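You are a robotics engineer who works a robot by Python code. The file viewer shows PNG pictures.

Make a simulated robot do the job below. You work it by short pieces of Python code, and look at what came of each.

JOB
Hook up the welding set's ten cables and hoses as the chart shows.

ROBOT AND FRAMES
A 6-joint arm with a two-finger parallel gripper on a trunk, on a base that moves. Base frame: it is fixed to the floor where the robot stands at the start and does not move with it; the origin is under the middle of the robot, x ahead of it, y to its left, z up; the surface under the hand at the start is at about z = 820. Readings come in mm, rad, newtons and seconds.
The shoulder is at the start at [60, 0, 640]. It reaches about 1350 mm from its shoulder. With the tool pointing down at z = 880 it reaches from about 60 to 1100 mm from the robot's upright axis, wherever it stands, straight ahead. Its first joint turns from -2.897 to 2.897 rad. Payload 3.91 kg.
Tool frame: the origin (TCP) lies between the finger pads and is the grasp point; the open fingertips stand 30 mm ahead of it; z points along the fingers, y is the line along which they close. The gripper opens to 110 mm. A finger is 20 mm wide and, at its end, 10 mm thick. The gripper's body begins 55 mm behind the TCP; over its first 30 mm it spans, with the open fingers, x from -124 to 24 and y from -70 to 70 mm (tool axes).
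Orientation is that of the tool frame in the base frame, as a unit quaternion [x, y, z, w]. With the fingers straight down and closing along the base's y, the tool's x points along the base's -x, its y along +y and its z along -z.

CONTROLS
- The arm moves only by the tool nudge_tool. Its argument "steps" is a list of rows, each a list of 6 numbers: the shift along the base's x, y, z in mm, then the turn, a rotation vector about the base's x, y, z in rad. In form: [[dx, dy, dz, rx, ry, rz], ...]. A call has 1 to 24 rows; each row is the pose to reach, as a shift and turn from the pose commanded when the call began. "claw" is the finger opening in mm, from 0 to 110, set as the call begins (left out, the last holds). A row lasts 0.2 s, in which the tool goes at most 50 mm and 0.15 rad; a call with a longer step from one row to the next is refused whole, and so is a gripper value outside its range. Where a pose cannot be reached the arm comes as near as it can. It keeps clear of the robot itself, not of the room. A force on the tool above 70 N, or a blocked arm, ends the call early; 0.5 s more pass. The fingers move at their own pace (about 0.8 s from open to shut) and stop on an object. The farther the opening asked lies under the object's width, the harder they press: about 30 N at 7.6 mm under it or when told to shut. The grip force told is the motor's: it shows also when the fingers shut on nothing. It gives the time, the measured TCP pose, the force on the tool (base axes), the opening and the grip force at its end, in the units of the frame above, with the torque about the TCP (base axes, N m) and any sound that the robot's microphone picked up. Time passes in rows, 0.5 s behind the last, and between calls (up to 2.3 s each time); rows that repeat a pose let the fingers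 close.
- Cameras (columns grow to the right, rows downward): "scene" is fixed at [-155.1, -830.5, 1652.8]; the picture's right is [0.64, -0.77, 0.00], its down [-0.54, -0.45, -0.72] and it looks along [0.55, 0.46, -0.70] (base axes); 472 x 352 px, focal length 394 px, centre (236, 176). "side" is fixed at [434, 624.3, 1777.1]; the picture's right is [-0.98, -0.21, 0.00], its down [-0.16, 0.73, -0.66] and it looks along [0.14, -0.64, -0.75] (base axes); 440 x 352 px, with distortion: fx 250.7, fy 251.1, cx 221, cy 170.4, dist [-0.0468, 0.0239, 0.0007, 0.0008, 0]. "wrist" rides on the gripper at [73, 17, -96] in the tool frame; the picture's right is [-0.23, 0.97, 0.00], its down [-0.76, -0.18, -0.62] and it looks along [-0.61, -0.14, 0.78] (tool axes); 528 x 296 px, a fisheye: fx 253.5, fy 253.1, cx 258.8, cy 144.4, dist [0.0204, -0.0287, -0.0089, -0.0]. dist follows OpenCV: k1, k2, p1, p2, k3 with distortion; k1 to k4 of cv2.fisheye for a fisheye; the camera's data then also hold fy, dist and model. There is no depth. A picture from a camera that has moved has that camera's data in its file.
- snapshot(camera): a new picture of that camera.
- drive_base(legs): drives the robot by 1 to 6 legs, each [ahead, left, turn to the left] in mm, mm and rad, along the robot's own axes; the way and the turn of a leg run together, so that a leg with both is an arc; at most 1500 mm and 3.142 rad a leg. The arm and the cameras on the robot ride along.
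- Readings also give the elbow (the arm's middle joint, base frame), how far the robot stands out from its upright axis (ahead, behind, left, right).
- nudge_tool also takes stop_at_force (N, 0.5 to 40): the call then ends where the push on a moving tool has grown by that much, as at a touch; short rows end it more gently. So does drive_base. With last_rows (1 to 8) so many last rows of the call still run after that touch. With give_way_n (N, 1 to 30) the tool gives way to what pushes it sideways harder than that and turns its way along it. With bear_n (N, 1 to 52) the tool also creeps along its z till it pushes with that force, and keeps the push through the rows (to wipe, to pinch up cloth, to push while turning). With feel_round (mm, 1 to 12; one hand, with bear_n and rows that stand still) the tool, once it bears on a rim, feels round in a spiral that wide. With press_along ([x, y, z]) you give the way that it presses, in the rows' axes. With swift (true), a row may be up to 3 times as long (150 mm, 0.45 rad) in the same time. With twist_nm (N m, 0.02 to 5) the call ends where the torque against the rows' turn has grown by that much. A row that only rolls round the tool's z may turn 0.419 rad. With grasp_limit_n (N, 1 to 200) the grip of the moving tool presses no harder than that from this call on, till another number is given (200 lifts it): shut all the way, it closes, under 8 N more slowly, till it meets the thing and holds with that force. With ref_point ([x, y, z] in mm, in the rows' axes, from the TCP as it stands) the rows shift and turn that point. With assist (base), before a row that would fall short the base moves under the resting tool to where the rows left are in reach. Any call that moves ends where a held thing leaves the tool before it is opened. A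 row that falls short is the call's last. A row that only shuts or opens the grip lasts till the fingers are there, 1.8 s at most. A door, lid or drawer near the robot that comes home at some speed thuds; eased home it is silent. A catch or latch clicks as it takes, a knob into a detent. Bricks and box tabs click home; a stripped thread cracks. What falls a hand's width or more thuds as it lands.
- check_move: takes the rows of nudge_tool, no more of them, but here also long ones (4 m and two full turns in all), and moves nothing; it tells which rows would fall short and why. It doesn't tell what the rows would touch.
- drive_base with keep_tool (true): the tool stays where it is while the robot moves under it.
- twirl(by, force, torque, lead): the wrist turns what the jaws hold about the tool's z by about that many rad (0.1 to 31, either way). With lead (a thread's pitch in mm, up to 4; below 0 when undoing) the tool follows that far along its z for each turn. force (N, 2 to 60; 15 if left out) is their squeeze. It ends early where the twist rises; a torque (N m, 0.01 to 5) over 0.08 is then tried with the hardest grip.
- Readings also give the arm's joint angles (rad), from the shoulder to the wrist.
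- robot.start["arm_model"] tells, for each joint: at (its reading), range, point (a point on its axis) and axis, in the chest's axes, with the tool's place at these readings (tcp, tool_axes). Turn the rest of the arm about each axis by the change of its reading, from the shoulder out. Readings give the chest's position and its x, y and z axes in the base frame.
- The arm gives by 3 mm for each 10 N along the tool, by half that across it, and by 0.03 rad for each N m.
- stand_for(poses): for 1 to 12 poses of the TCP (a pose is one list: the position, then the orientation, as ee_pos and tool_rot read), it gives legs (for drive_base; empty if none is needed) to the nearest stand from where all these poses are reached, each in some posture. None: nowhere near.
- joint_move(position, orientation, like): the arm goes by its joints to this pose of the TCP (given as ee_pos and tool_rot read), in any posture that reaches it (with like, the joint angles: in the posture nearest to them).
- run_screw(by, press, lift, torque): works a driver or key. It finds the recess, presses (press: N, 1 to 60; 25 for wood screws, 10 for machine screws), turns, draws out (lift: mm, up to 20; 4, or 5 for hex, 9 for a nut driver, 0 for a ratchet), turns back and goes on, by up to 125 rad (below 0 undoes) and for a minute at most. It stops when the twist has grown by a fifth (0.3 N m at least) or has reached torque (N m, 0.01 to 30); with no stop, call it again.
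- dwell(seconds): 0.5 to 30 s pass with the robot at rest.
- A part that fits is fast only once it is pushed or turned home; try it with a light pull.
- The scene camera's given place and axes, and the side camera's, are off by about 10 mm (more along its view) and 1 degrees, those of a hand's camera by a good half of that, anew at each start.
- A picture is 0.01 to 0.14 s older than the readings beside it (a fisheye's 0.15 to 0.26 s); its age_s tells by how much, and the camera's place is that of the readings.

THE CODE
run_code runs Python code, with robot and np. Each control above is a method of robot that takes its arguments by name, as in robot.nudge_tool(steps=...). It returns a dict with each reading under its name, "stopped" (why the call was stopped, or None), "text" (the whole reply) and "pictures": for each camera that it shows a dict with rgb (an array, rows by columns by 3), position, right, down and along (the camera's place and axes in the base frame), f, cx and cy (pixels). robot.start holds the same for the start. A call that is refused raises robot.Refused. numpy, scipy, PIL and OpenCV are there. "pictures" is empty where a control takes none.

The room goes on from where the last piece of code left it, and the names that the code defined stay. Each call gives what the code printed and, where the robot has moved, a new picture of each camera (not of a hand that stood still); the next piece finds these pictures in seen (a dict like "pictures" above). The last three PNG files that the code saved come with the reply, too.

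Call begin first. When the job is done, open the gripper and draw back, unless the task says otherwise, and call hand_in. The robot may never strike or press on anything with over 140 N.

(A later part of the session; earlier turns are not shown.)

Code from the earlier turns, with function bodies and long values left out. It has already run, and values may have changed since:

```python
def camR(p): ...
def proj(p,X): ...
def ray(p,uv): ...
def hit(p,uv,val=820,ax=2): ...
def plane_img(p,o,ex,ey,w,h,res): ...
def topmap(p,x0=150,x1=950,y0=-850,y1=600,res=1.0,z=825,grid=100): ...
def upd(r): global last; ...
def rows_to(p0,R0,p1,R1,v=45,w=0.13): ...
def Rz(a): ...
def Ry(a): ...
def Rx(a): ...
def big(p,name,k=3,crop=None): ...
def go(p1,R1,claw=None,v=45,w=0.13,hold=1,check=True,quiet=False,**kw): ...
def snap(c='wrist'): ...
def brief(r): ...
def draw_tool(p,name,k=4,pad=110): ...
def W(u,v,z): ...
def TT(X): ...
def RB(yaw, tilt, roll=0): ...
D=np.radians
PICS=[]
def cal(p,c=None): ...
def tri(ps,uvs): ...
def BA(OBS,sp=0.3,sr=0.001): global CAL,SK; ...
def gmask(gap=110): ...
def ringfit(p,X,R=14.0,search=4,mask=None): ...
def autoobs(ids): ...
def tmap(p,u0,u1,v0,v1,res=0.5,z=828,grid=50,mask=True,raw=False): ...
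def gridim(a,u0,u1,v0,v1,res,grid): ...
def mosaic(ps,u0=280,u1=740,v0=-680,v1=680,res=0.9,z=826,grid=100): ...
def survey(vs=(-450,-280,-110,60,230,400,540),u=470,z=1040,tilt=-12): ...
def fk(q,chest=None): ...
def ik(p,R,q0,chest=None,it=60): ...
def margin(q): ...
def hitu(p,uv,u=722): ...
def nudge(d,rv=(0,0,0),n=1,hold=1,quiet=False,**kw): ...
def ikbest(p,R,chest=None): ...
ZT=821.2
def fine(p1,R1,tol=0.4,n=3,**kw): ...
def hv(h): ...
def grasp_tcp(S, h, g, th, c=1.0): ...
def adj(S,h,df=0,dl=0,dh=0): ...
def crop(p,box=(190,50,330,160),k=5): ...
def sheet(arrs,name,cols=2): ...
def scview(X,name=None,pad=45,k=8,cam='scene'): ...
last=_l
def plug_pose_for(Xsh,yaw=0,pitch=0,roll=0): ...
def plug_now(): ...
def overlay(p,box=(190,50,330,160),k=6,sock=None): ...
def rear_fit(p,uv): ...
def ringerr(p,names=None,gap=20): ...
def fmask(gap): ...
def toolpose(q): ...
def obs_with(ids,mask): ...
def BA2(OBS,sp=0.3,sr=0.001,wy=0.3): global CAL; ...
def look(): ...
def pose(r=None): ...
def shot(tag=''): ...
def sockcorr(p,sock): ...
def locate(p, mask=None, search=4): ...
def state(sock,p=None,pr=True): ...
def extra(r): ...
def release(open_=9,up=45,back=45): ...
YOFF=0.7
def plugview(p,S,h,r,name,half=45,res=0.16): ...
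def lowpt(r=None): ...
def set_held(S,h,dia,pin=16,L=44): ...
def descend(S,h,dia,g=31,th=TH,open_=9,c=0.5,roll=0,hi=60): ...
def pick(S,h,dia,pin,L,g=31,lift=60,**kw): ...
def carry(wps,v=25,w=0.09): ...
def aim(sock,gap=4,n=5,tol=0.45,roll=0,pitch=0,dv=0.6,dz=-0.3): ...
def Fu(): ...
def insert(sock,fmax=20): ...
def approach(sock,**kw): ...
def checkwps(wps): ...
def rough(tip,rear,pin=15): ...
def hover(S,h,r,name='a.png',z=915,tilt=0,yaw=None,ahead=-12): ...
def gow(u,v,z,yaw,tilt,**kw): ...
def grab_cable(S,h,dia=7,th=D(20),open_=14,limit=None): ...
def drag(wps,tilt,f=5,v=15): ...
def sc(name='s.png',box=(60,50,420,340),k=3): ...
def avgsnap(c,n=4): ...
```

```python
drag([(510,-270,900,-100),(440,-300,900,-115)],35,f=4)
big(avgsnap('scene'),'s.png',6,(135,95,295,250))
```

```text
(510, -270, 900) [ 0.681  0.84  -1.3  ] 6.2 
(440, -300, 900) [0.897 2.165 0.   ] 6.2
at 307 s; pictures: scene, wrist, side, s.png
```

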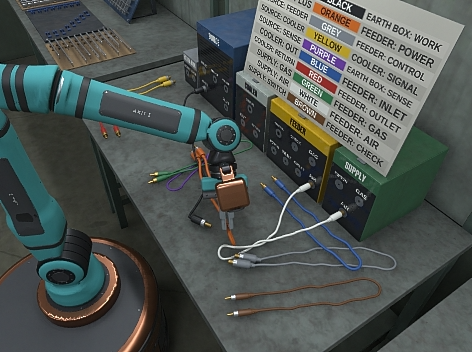

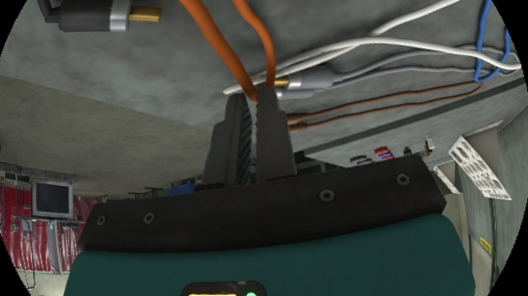

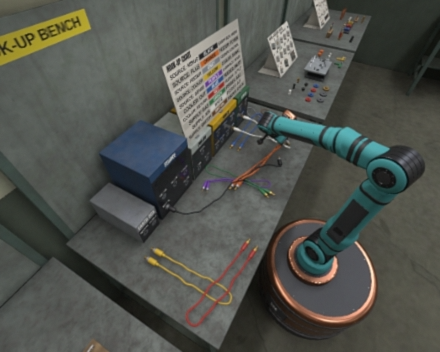

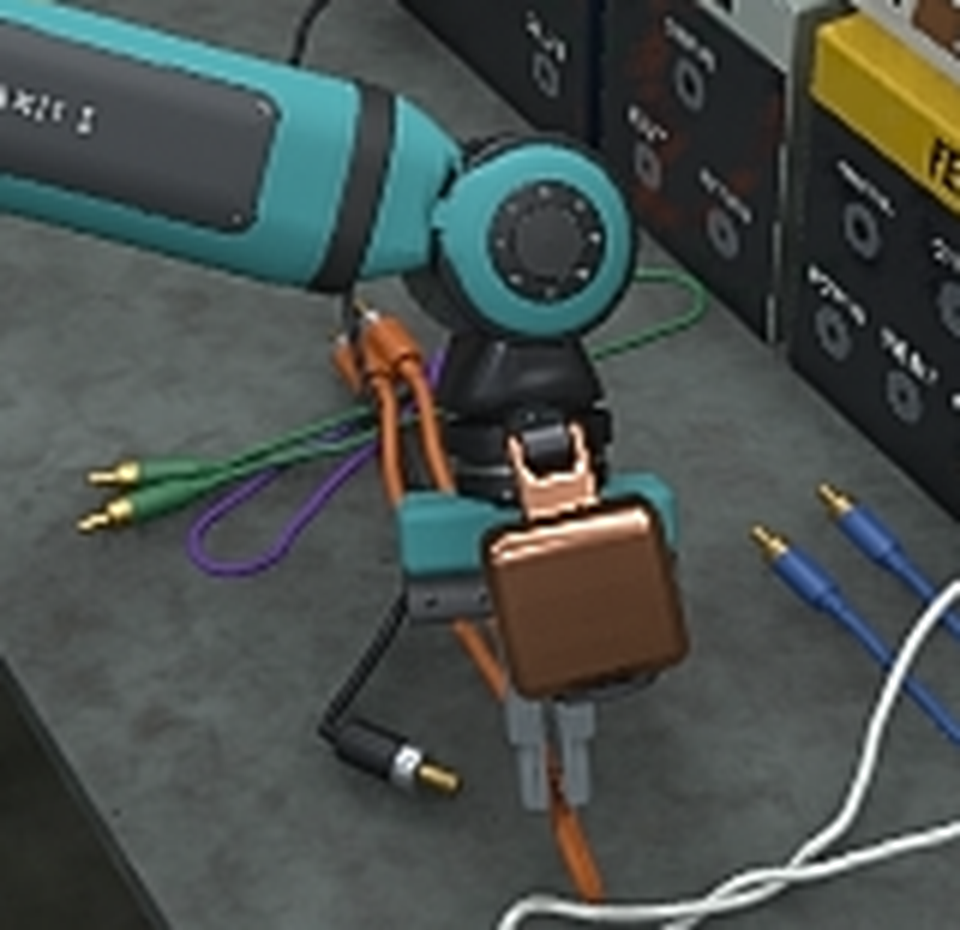

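```python
def lay(u,v,yaw,tilt,c=6,open_=25):
    th=D(tilt); z=ZT+c+30*np.cos(th)+10*np.sin(th)
    go(W(u,v,z),RB(D(yaw),th),v=10,quiet=True,stop_at_force=4)
    nudge([0,0,0],hold=3,claw=open_,quiet=True)
    nudge([0,0,70],n=4,quiet=True)
lay(470,-250,-105,35)
gow(480,-150,1040,-40,10,claw=110)
ps=[]
for u,v in [(520,-60),(520,110),(420,110),(420,-60)]:
    gow(u,v,980,0,-3); ps.append(shot('x'))
mosaic(ps,300,740,-300,330,0.45,grid=50).save('m.png')
```

```text
t 310.4 pos [369.8, -383.4, 862.9] F [-0.6, -0.8, 2.7] M [-0.09, 0.05, 0.03] gap 6.2 29.5 stop stopped in row 9: the force on the tool changed by as much as was asked; the commanded pose now lies on the row's line, as far along as the tool got q [ 0.65 -0.15  0.    2.18 -0.68  1.16  1.79]
   >> stopped in row 9: the force on the tool changed by as much as was asked; the commanded pose now lies on the row's line, as far along as the tool got
at 323 s; pictures: scene, wrist, side, m.png
```

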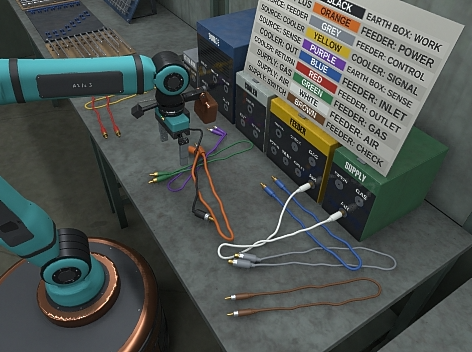

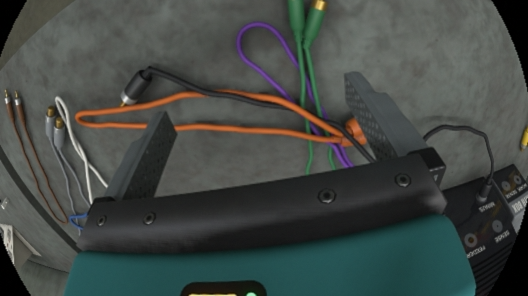

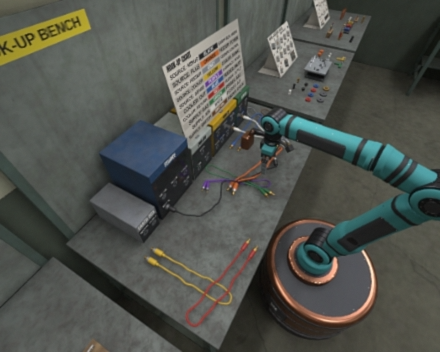

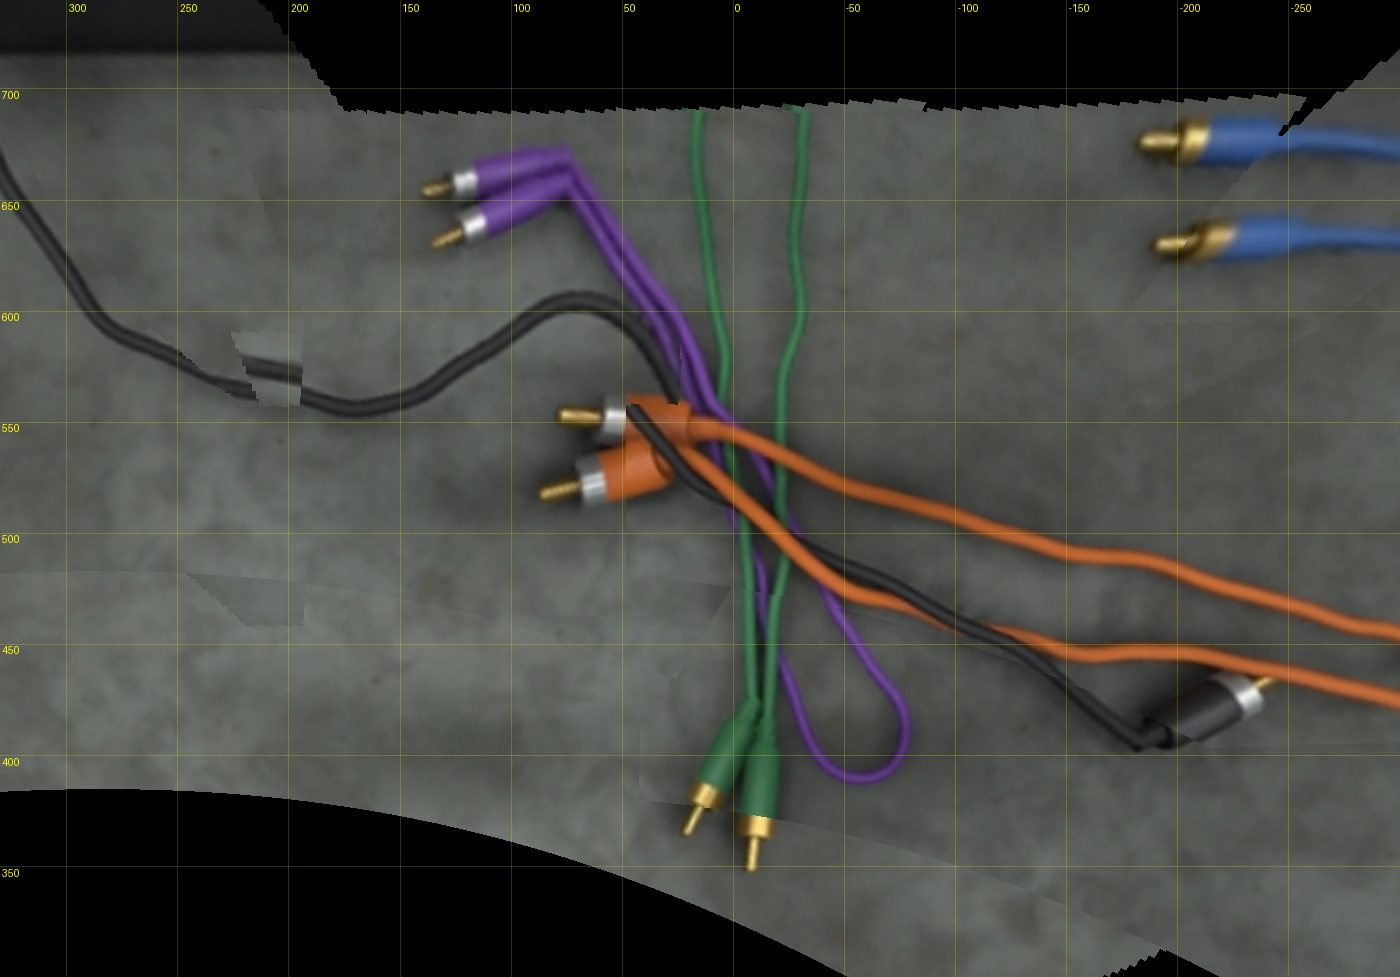

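```python
gow(530,0,900,0,-5); pa=shot('x')
gow(530,10,900,-70,0); pb=shot('x')
sheet([tmap(pa,440,600,-90,100,0.25,832,0),tmap(pb,440,600,-90,100,0.25,832,0)],'a.png')
```

```text
at 328 s; pictures: scene, wrist, side, a.png
```

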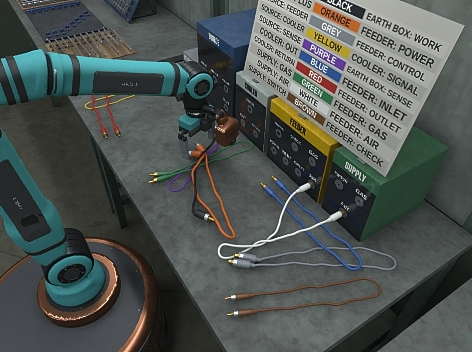

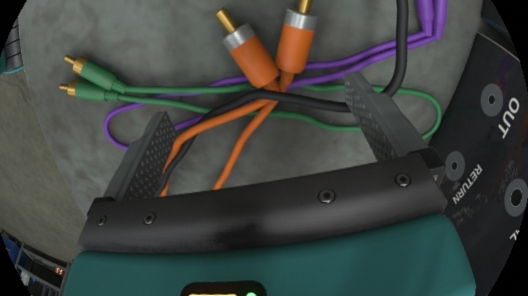

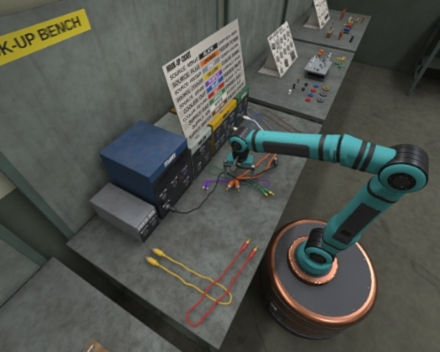

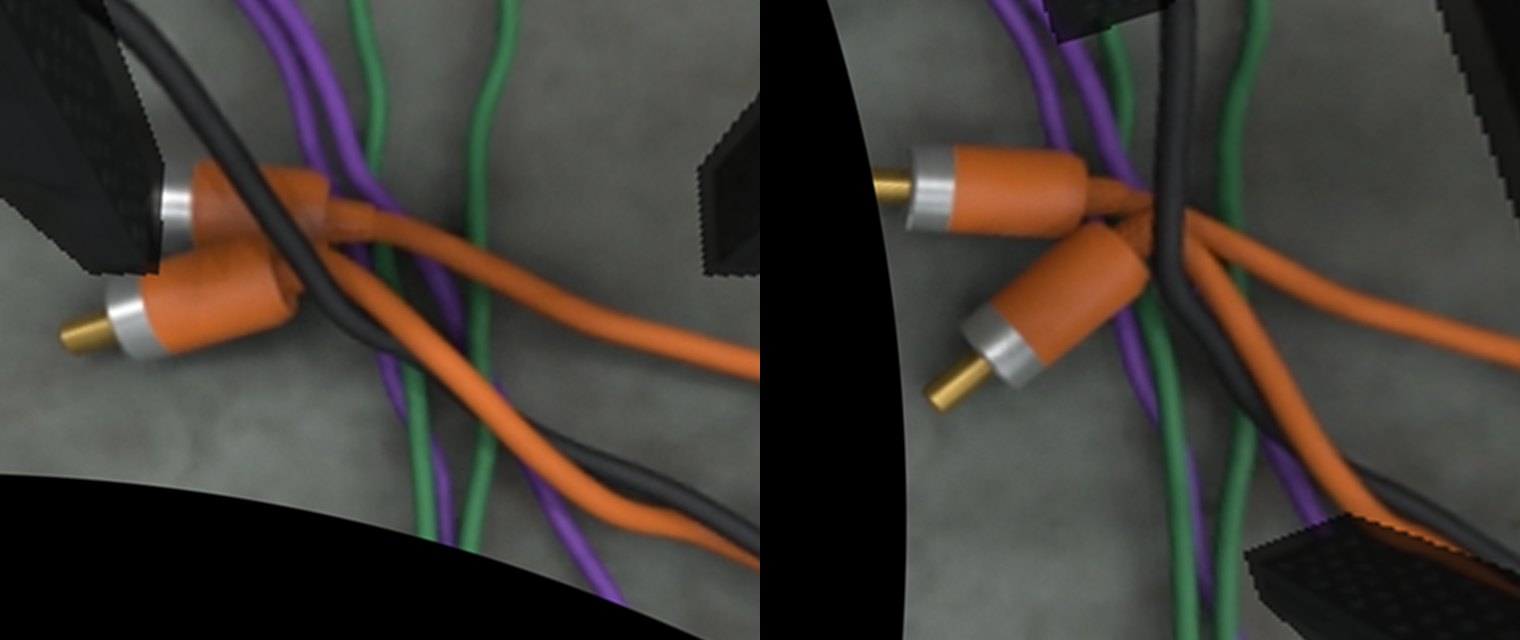

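```python
gow(520,20,990,-70,0)
gow(560,150,950,-90,0); p=shot('x'); tmap(p,480,680,0,280,0.35,823,20).save('a.png')
```

```text
at 332 s; pictures: scene, wrist, side, a.png
```

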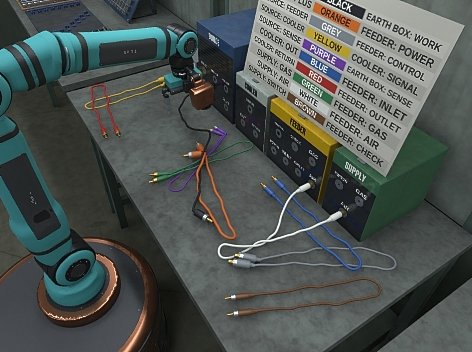

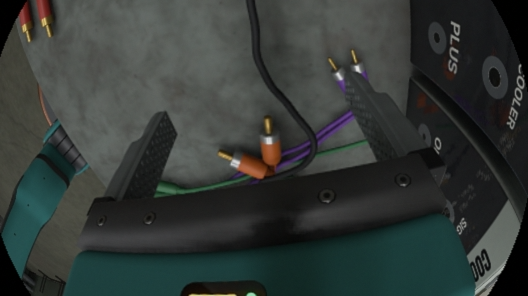

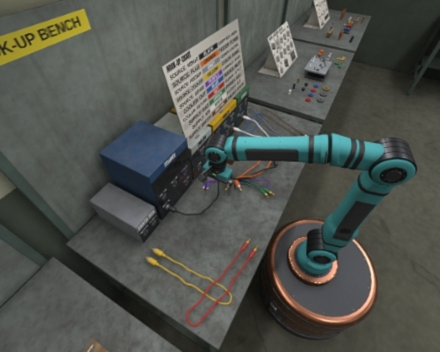

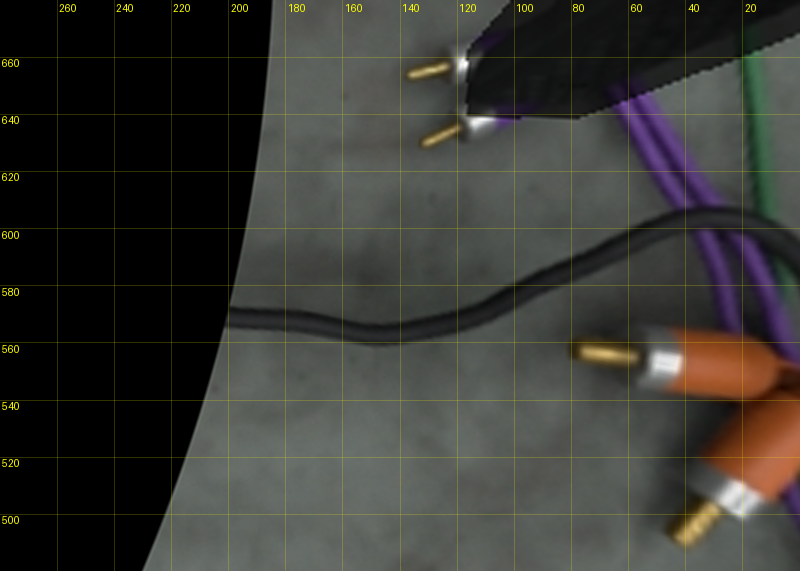

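```python
r=grab_cable((563,142),D(-88),th=D(10),open_=20)
if r['finger_gap']>4:
    drag([(560,150,920,-88),(545,175,955,-100),(500,190,955,-130),(475,190,920,-140)],10,f=4)
big(avgsnap('scene',2),'s.png',6,(115,85,275,235))
```

```text
err [ 1.351 -0.732  1.426] low 1.7 F [0.2, -1.0, 0.8] [0.0, 0.02, 0.0] q [-0.002, -0.066, 0.0, 2.049, -0.178, 1.211, 1.911]
gap 6.0 29.9
(560, 150, 920) [-1.175 -0.261  0.3  ] 6.0 
(545, 175, 955) [ 0.017 -0.728 -1.2  ] 6.0 
(500, 190, 955) [ 2.459  1.185 -2.   ] 6.0 
t 349.4 pos [524.6, 37.4, 940.4] F [7.0, 2.1, -3.0] M [-0.01, 0.0, -0.03] gap 6.0 30.4 stop stopped in row 2: the force on the tool changed by as much as was asked; the commanded pose now lies on the row's line, as far along as the tool got q [-0.11 -0.15  0.    1.97 -0.06  1.49  2.75]
   >> stopped in row 2: the force on the tool changed by as much as was asked; the commanded pose now lies on the row's line, as far along as the tool got
(475, 190, 920) [ 6.059  4.087 -3.   ] 6.0 stopped in row 2: the force on the tool changed by as much as was asked; the commanded pose now lies on the ro
at 349 s; pictures: scene, wrist, side, s.png
```

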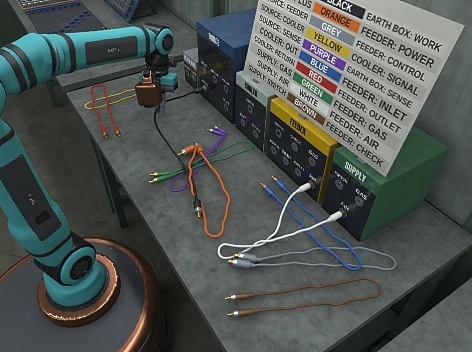

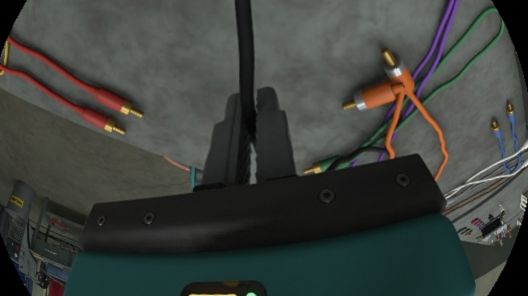

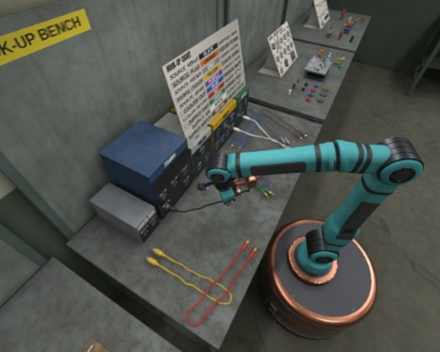

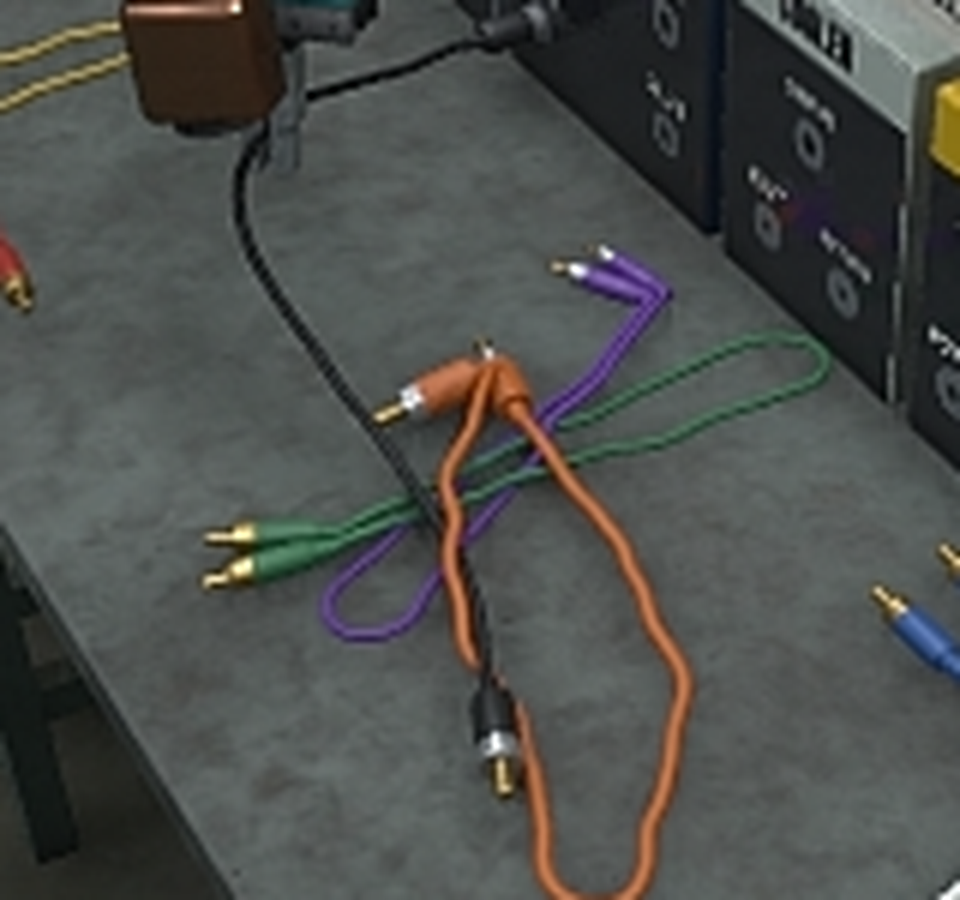

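```python
gow(515,205,920,-128,10)
lay(505,195,-128,10,c=8)
gow(500,150,1000,-60,0,claw=110)
ps=[]
for u,v in [(520,100),(520,-20),(440,-120)]:
    gow(u,v,980,0,-3); ps.append(shot('x'))
mosaic(ps,330,700,-330,250,0.5,grid=50).save('m.png')
```

```text
at 364 s; pictures: scene, wrist, side, m.png
```

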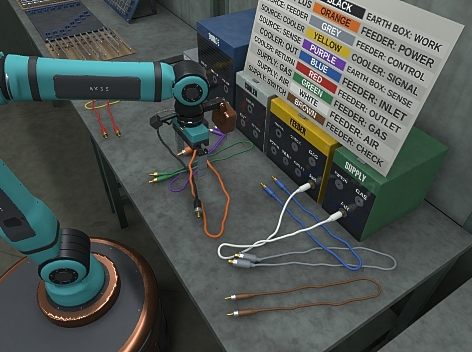

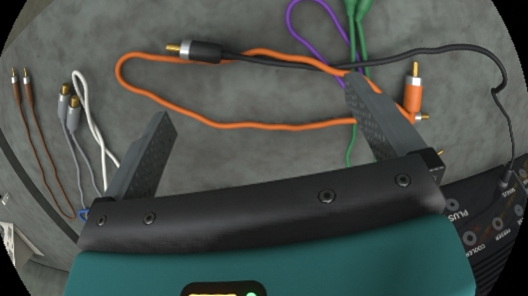

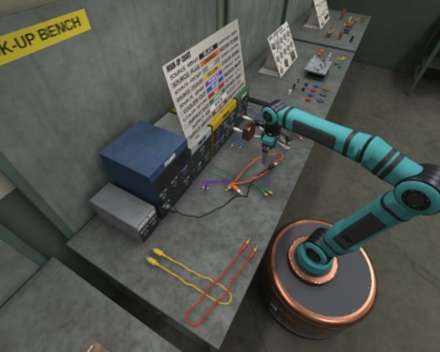

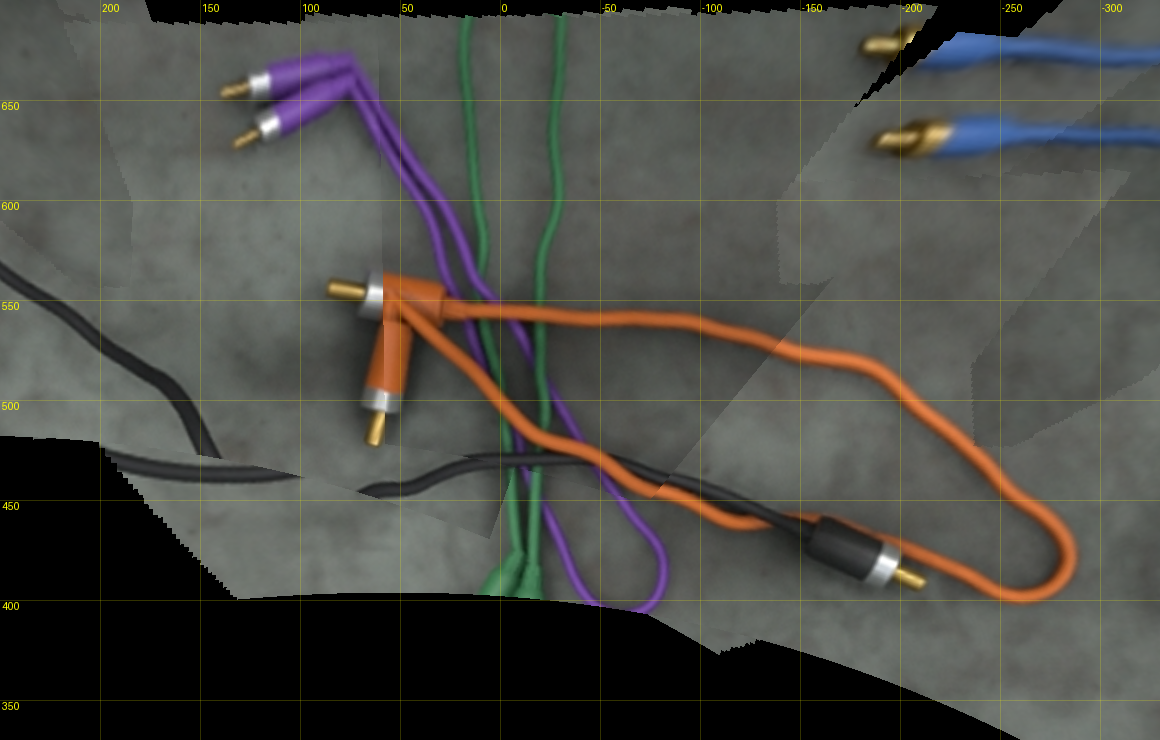

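```python
S=(497,60);h=D(173)
im1=hover((525,57),D(-7),13,None,z=925,ahead=5)
pa=PICS[-1]
im2=hover((525,57),D(-97),13,None,z=925,ahead=5)
pb=PICS[-1]
sheet([tmap(pa,465,585,-10,110,0.2,833,10),tmap(pb,465,585,-10,110,0.2,833,10)],'a.png')
```

```text
at 370 s; pictures: scene, wrist, side, a.png
```

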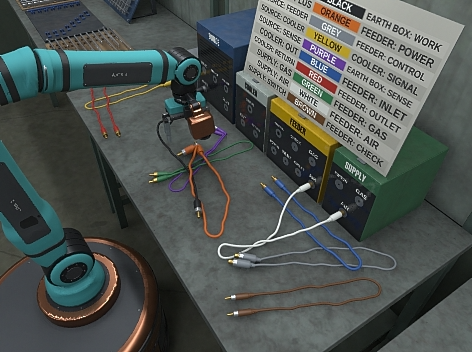

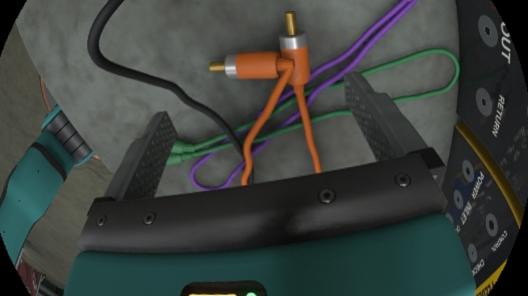

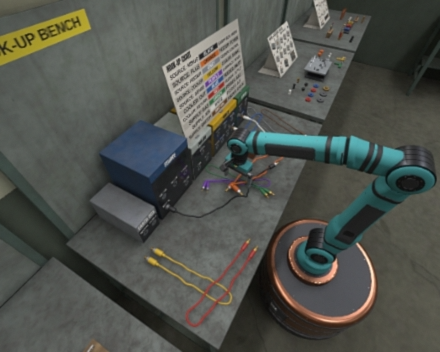

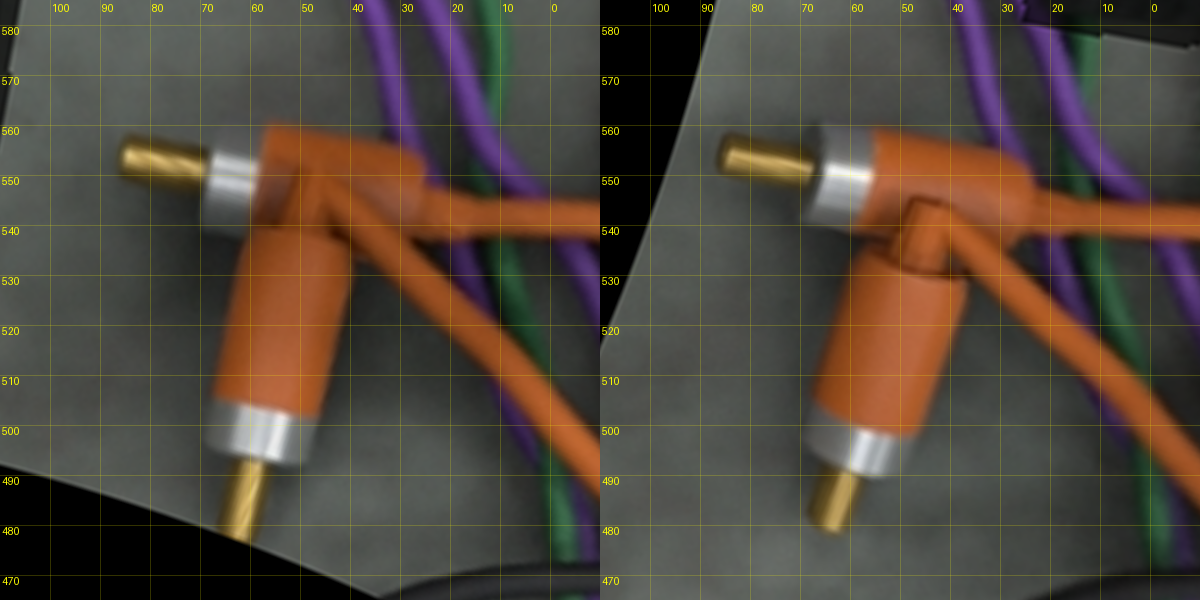

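```python
def vgrab(C,yaw,dia,c=1.5,open_=9,tilt=0):
    th=D(tilt); R=RB(D(yaw),th); z=ZT+c+30*np.cos(th)+10*abs(np.sin(th))
    P=W(C[0],C[1],z)-hv(D(yaw))*22*np.sin(th)-YOFF*R[:,1]
    go(P+[0,0,55],R,claw=dia+open_,quiet=True,hold=2)
    go(P+[0,0,30],R,quiet=True,hold=2)
    r=go(P,R,v=3,quiet=True,stop_at_force=5)
    print('low',round(lowpt()[2]-ZT,1))
    r=nudge([0,0,0],hold=5,claw=0,quiet=True); print('gap',r['finger_gap'],r['gripper_force'],r['wrist_force']); return r
def vlay(u,v,yaw,dia,tilt=0,c=1.5):
    th=D(tilt); z=ZT+c+30*np.cos(th)+10*abs(np.sin(th))
    go(W(u,v,z+15),RB(D(yaw),th),v=10,quiet=True,stop_at_force=4)
    if not last['stopped']: go(W(u,v,z),RB(D(yaw),th),v=2.5,quiet=True,stop_at_force=3)
    print('low',round(lowpt()[2]-ZT,1))
    nudge([0,0,0],hold=4,claw=dia+12,quiet=True)
    nudge([0,0,70],n=5,quiet=True)
r=vgrab((508,55),-13,22,c=3)
if r['finger_gap']>17:
    drag([(508,55,920,-13),(560,0,940,-80),(600,-50,900,-120)],0,f=4,v=20)
    vlay(605,-50,-125,22,c=3)
sc(box=(115,85,295,255),k=5)
```

```text
low 3.2
gap 20.7 29.9 [-1.1, 0.2, 4.0]
(508, 55, 920) [-0.549 -0.59  -1.3  ] 20.7 
(560, 0, 940) [ 0.448  0.244 -0.3  ] 20.7 
(600, -50, 900) [ 0.293  0.405 -0.6  ] 20.7 
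t 393.9 pos [563.6, -226.6, 858.1] F [0.1, 0.4, 1.1] M [0.05, 0.01, 0.01] gap 20.7 29.7 stop stopped in row 7: the force on the tool changed by as much as was asked; the commanded pose now lies on the row's line, as far along as the tool got q [ 0.42 -0.03  0.    2.   -0.    1.17  2.06]
   >> stopped in row 7: the force on the tool changed by as much as was asked; the commanded pose now lies on the row's line, as far along as the tool got
low 6.6
at 397 s; pictures: scene, wrist, side, s.png
```

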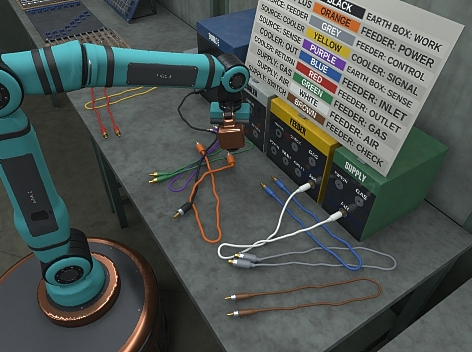

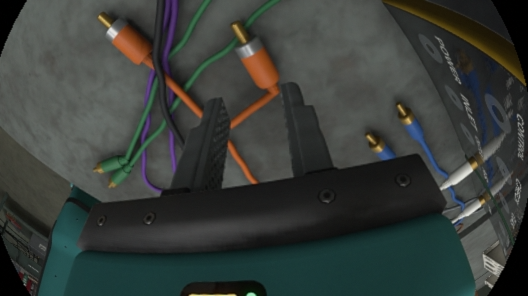

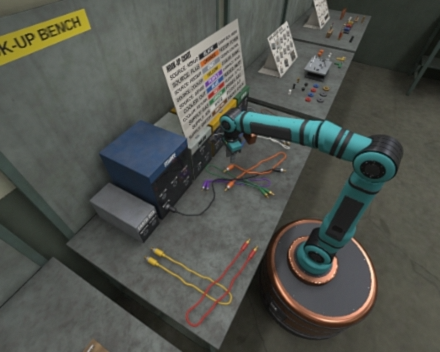

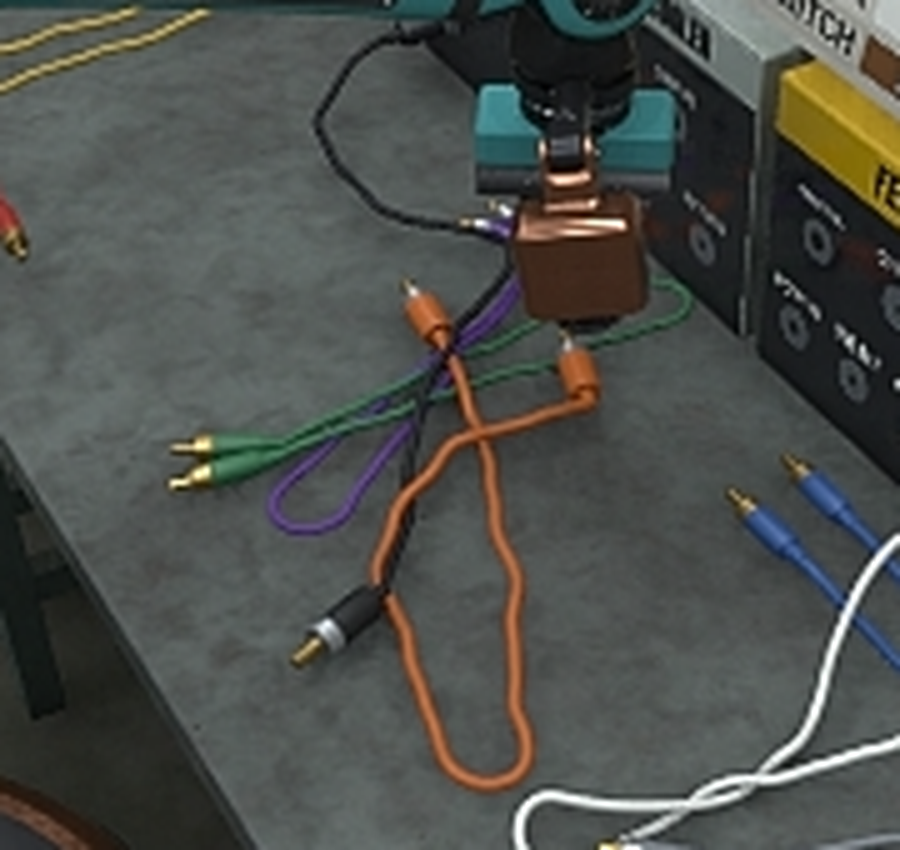

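```python
S,h=rough((227.6,151.6),(231.2,163))
im1=hover(S,h,11,None,z=930,yaw=h-np.pi,ahead=45)
pa=PICS[-1]
gow(470,-60,980,-60,0); pb=shot('x')
sheet([im1,tmap(pb,340,620,-220,130,0.5,828,50)],'a.png')
```

```text
[617. -26.] 69
at 400 s; pictures: scene, wrist, side, a.png
```

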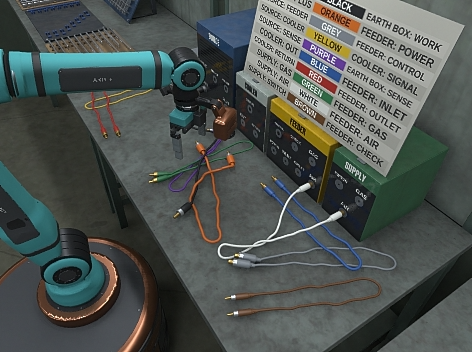

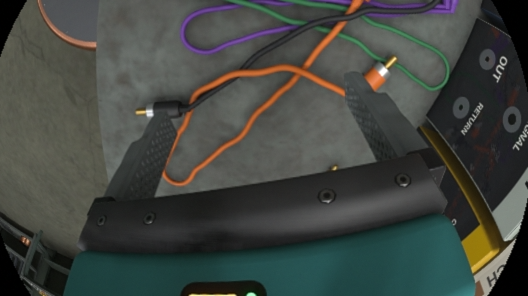

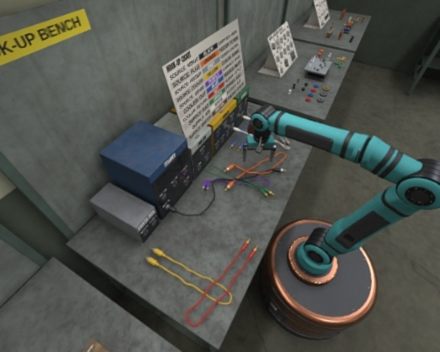

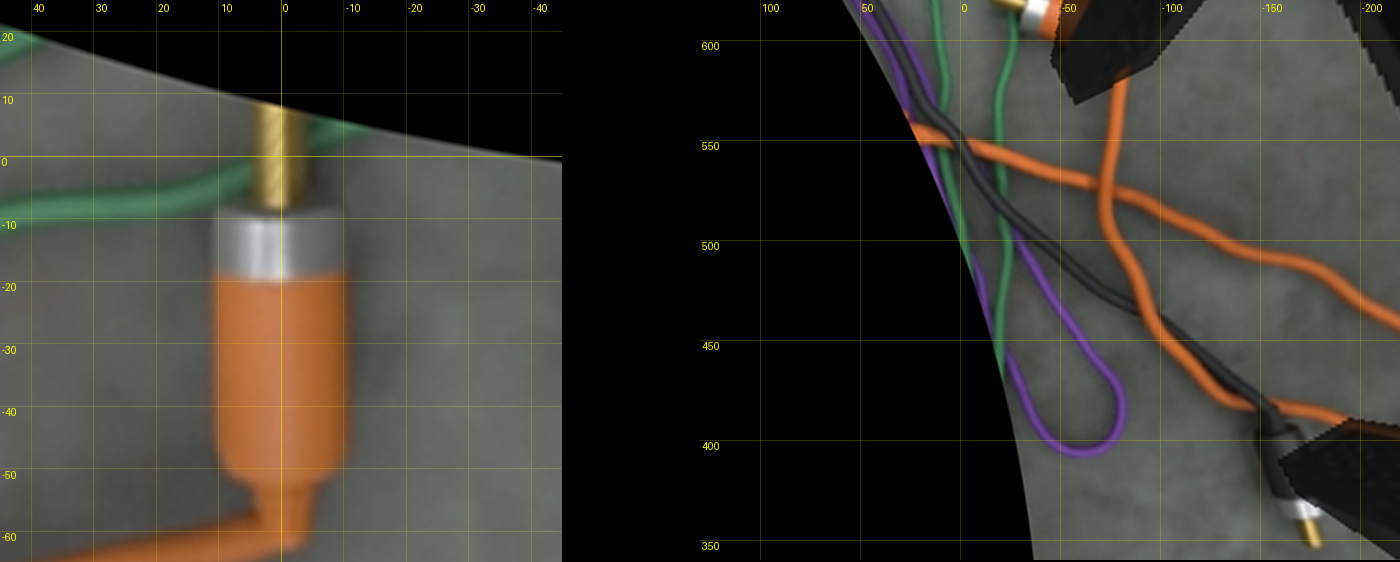

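```python
C,_=adj(S,h,-30,0)
gow(560,-50,960,-111,0)
r=vgrab(C,np.degrees(h)-180,22,c=1.5)
if r['finger_gap']>17:
    drag([(590,-50,920,-111),(520,-20,960,-111),(440,40,930,-105),(425,70,890,-105)],0,f=4,v=20)
    vlay(425,70,-105,22,c=2)
gow(500,150,1040,-70,0,claw=110)
sc(box=(115,85,295,255),k=5)
```

```text
low 3.3
gap 20.3 29.8 [0.8, -0.8, 1.5]
(590, -50, 920) [ 0.388  0.435 -0.2  ] 20.3 
(520, -20, 960) [ 1.044  0.011 -0.3  ] 20.3 
(440, 40, 930) [ 0.382  0.119 -0.5  ] 20.3 
(425, 70, 890) [ 1.122  0.768 -0.3  ] 20.3 
t 427.0 pos [426.2, -60.1, 853.1] F [0.2, -0.9, 0.9] M [-0.08, 0.08, 0.02] gap 20.3 30.0 stop stopped in row 8: the force on the tool changed by as much as was asked; the commanded pose now lies on the row's line, as far along as the tool got q [ 0.16 -0.35  0.    2.28  0.    1.2   1.97]
   >> stopped in row 8: the force on the tool changed by as much as was asked; the commanded pose now lies on the row's line, as far along as the tool got
low 2.1
at 431 s; pictures: scene, wrist, side, s.png
```

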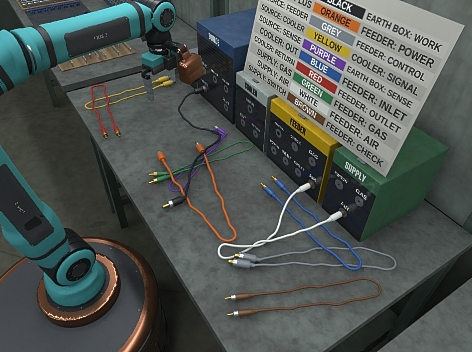

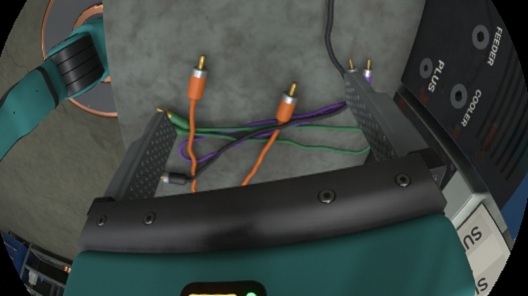

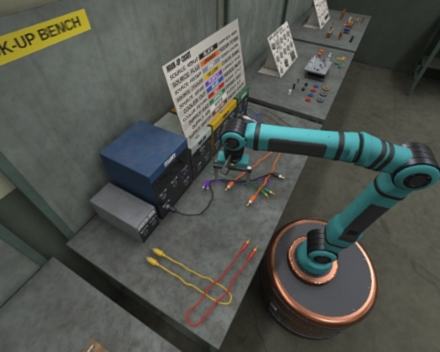

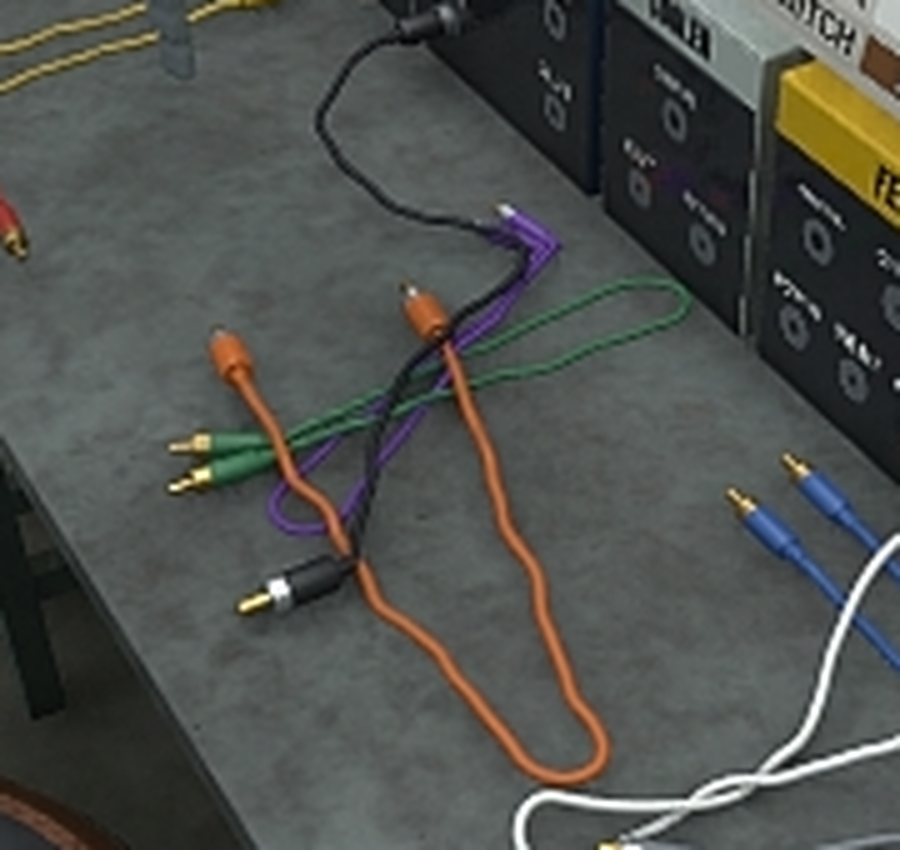

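```python
def px(x,y,o=(115,85),k=5): return (o[0]+x/k-.4,o[1]+y/k-.4)
S,h=rough(px(240,607),px(345,569))
gow(450,-50,1020,-20,0)
hover(S,h,11,'a.png',z=925,yaw=h-np.pi*np.sign(h),ahead=20);
```

```text
[ 357. -119.] 176
at 435 s; pictures: scene, wrist, side, a.png
```

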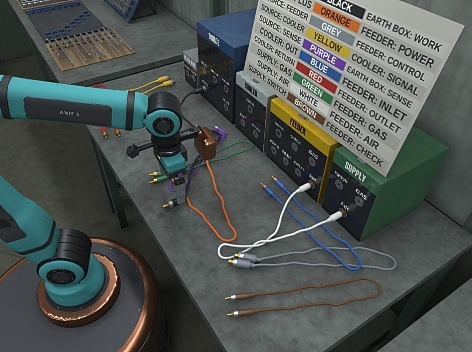

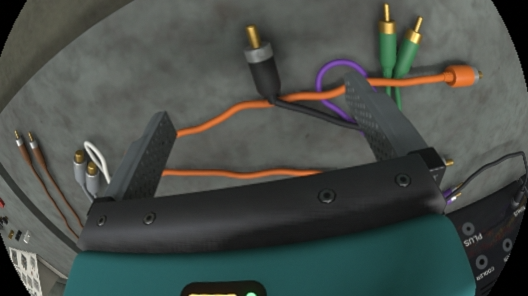

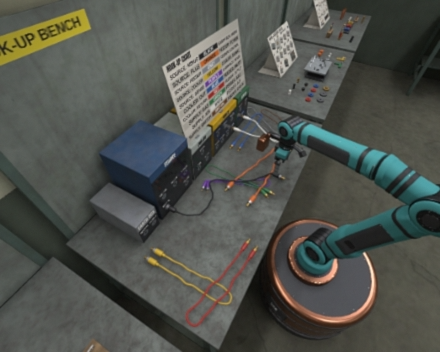

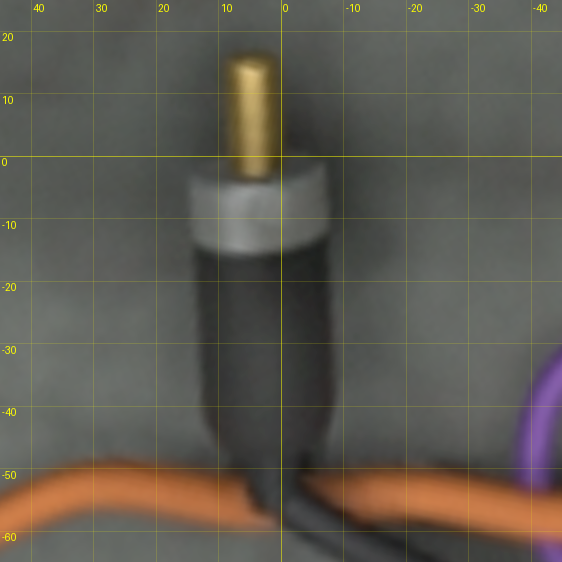

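```python
C,h2=adj(S,h,-23,3,2)
r=vgrab(C,np.degrees(h2)-180,22,c=1.5)
if r['finger_gap']>17:
    ok=drag([(400,-110,950,-5),(450,50,1040,-60),(470,250,1020,-90),(510,390,930,-115),(550,420,890,-120)],0,f=4,v=25)
    if ok:
        vlay(550,420,-120,22,c=1.5)
        S,h=adj((550,420),D(60),22,0)
        hover(S,h,11,'a.png',z=925,yaw=D(-120),ahead=25)
sc(box=(75,65,255,215),k=4)
```

```text
low 0.2
gap 20.3 29.7 [0.9, 0.3, 0.2]
(400, -110, 950) [ 0.113 -0.698 -0.2  ] 20.3 
(450, 50, 1040) [-0.609 -0.399 -0.2  ] 20.2 
(470, 250, 1020) [ 0.722 -0.299 -0.6  ] 20.2 
(510, 390, 930) [ 0.095  0.03  -0.6  ] 20.2 
(550, 420, 890) [ 0.369 -0.513 -0.4  ] 20.2 
low 1.9
at 481 s; pictures: scene, wrist, side, a.png, s.png
```

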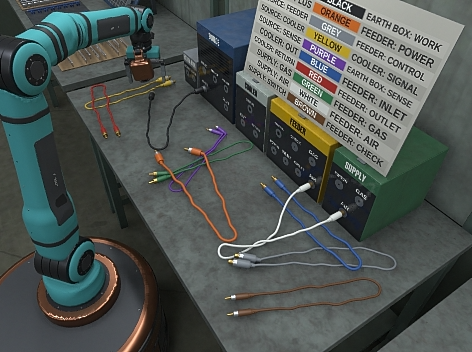

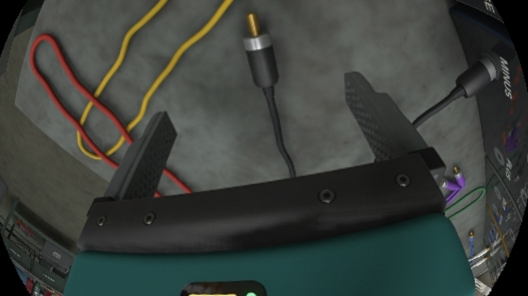

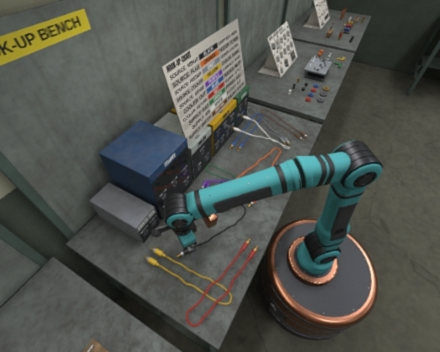

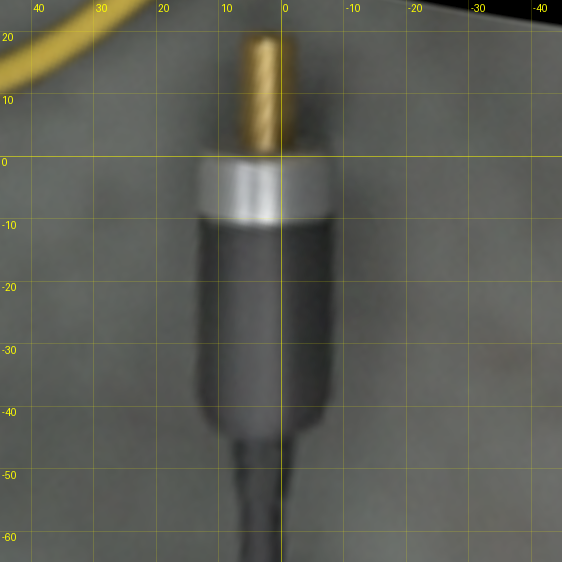

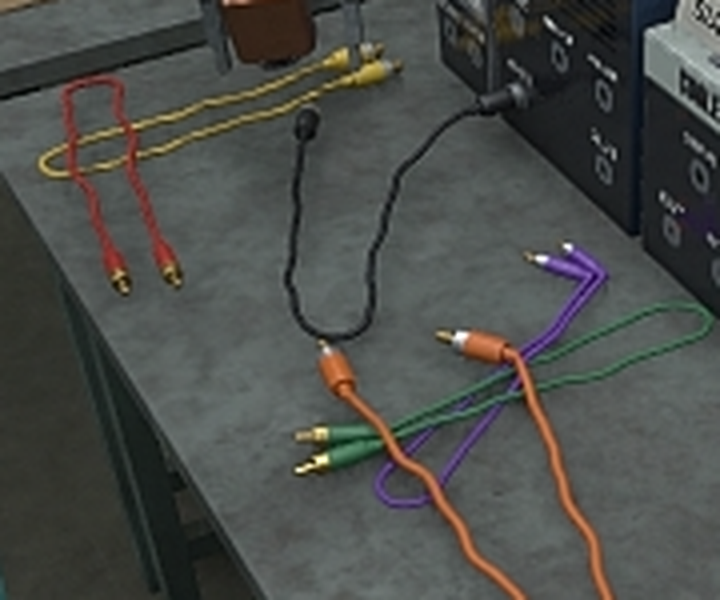

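```python
S,h=adj(S,h,0.5,2.3,-0.5)
gow(530,420,960,-30,10); gow(540,410,930,50,40)
if pick(S,h,21.5,17.5,44,g=31):
    w=[(600,440,920,30),(650,449,900,0)]
    print(checkwps(w))
    if carry(w): approach('E_WORK').save('b.png')
```

```text
err [-0.579  1.27  -1.322] low -0.9 F [0.1, -0.1, 1.2] [0.02, -0.06, -0.03] q [-0.248, -0.115, 0.0, 2.264, 1.22, 0.407, -1.508]
held [-17.238   0.7    47.774] 51.84836062402757
gap 20.7 30.2 [0.1, 0.0, -0.6] 
every row is in reach
  tip du -3.7 dv 0.13 dz 0.22 | gap 21.2 | yaw -0.1 pitch 0.1 | n 2 | F [-0.  -0.2 -1.3] M [0.01 0.03 0.05] grip 20.7
at 512 s; pictures: scene, wrist, side, a.png, b.png
```

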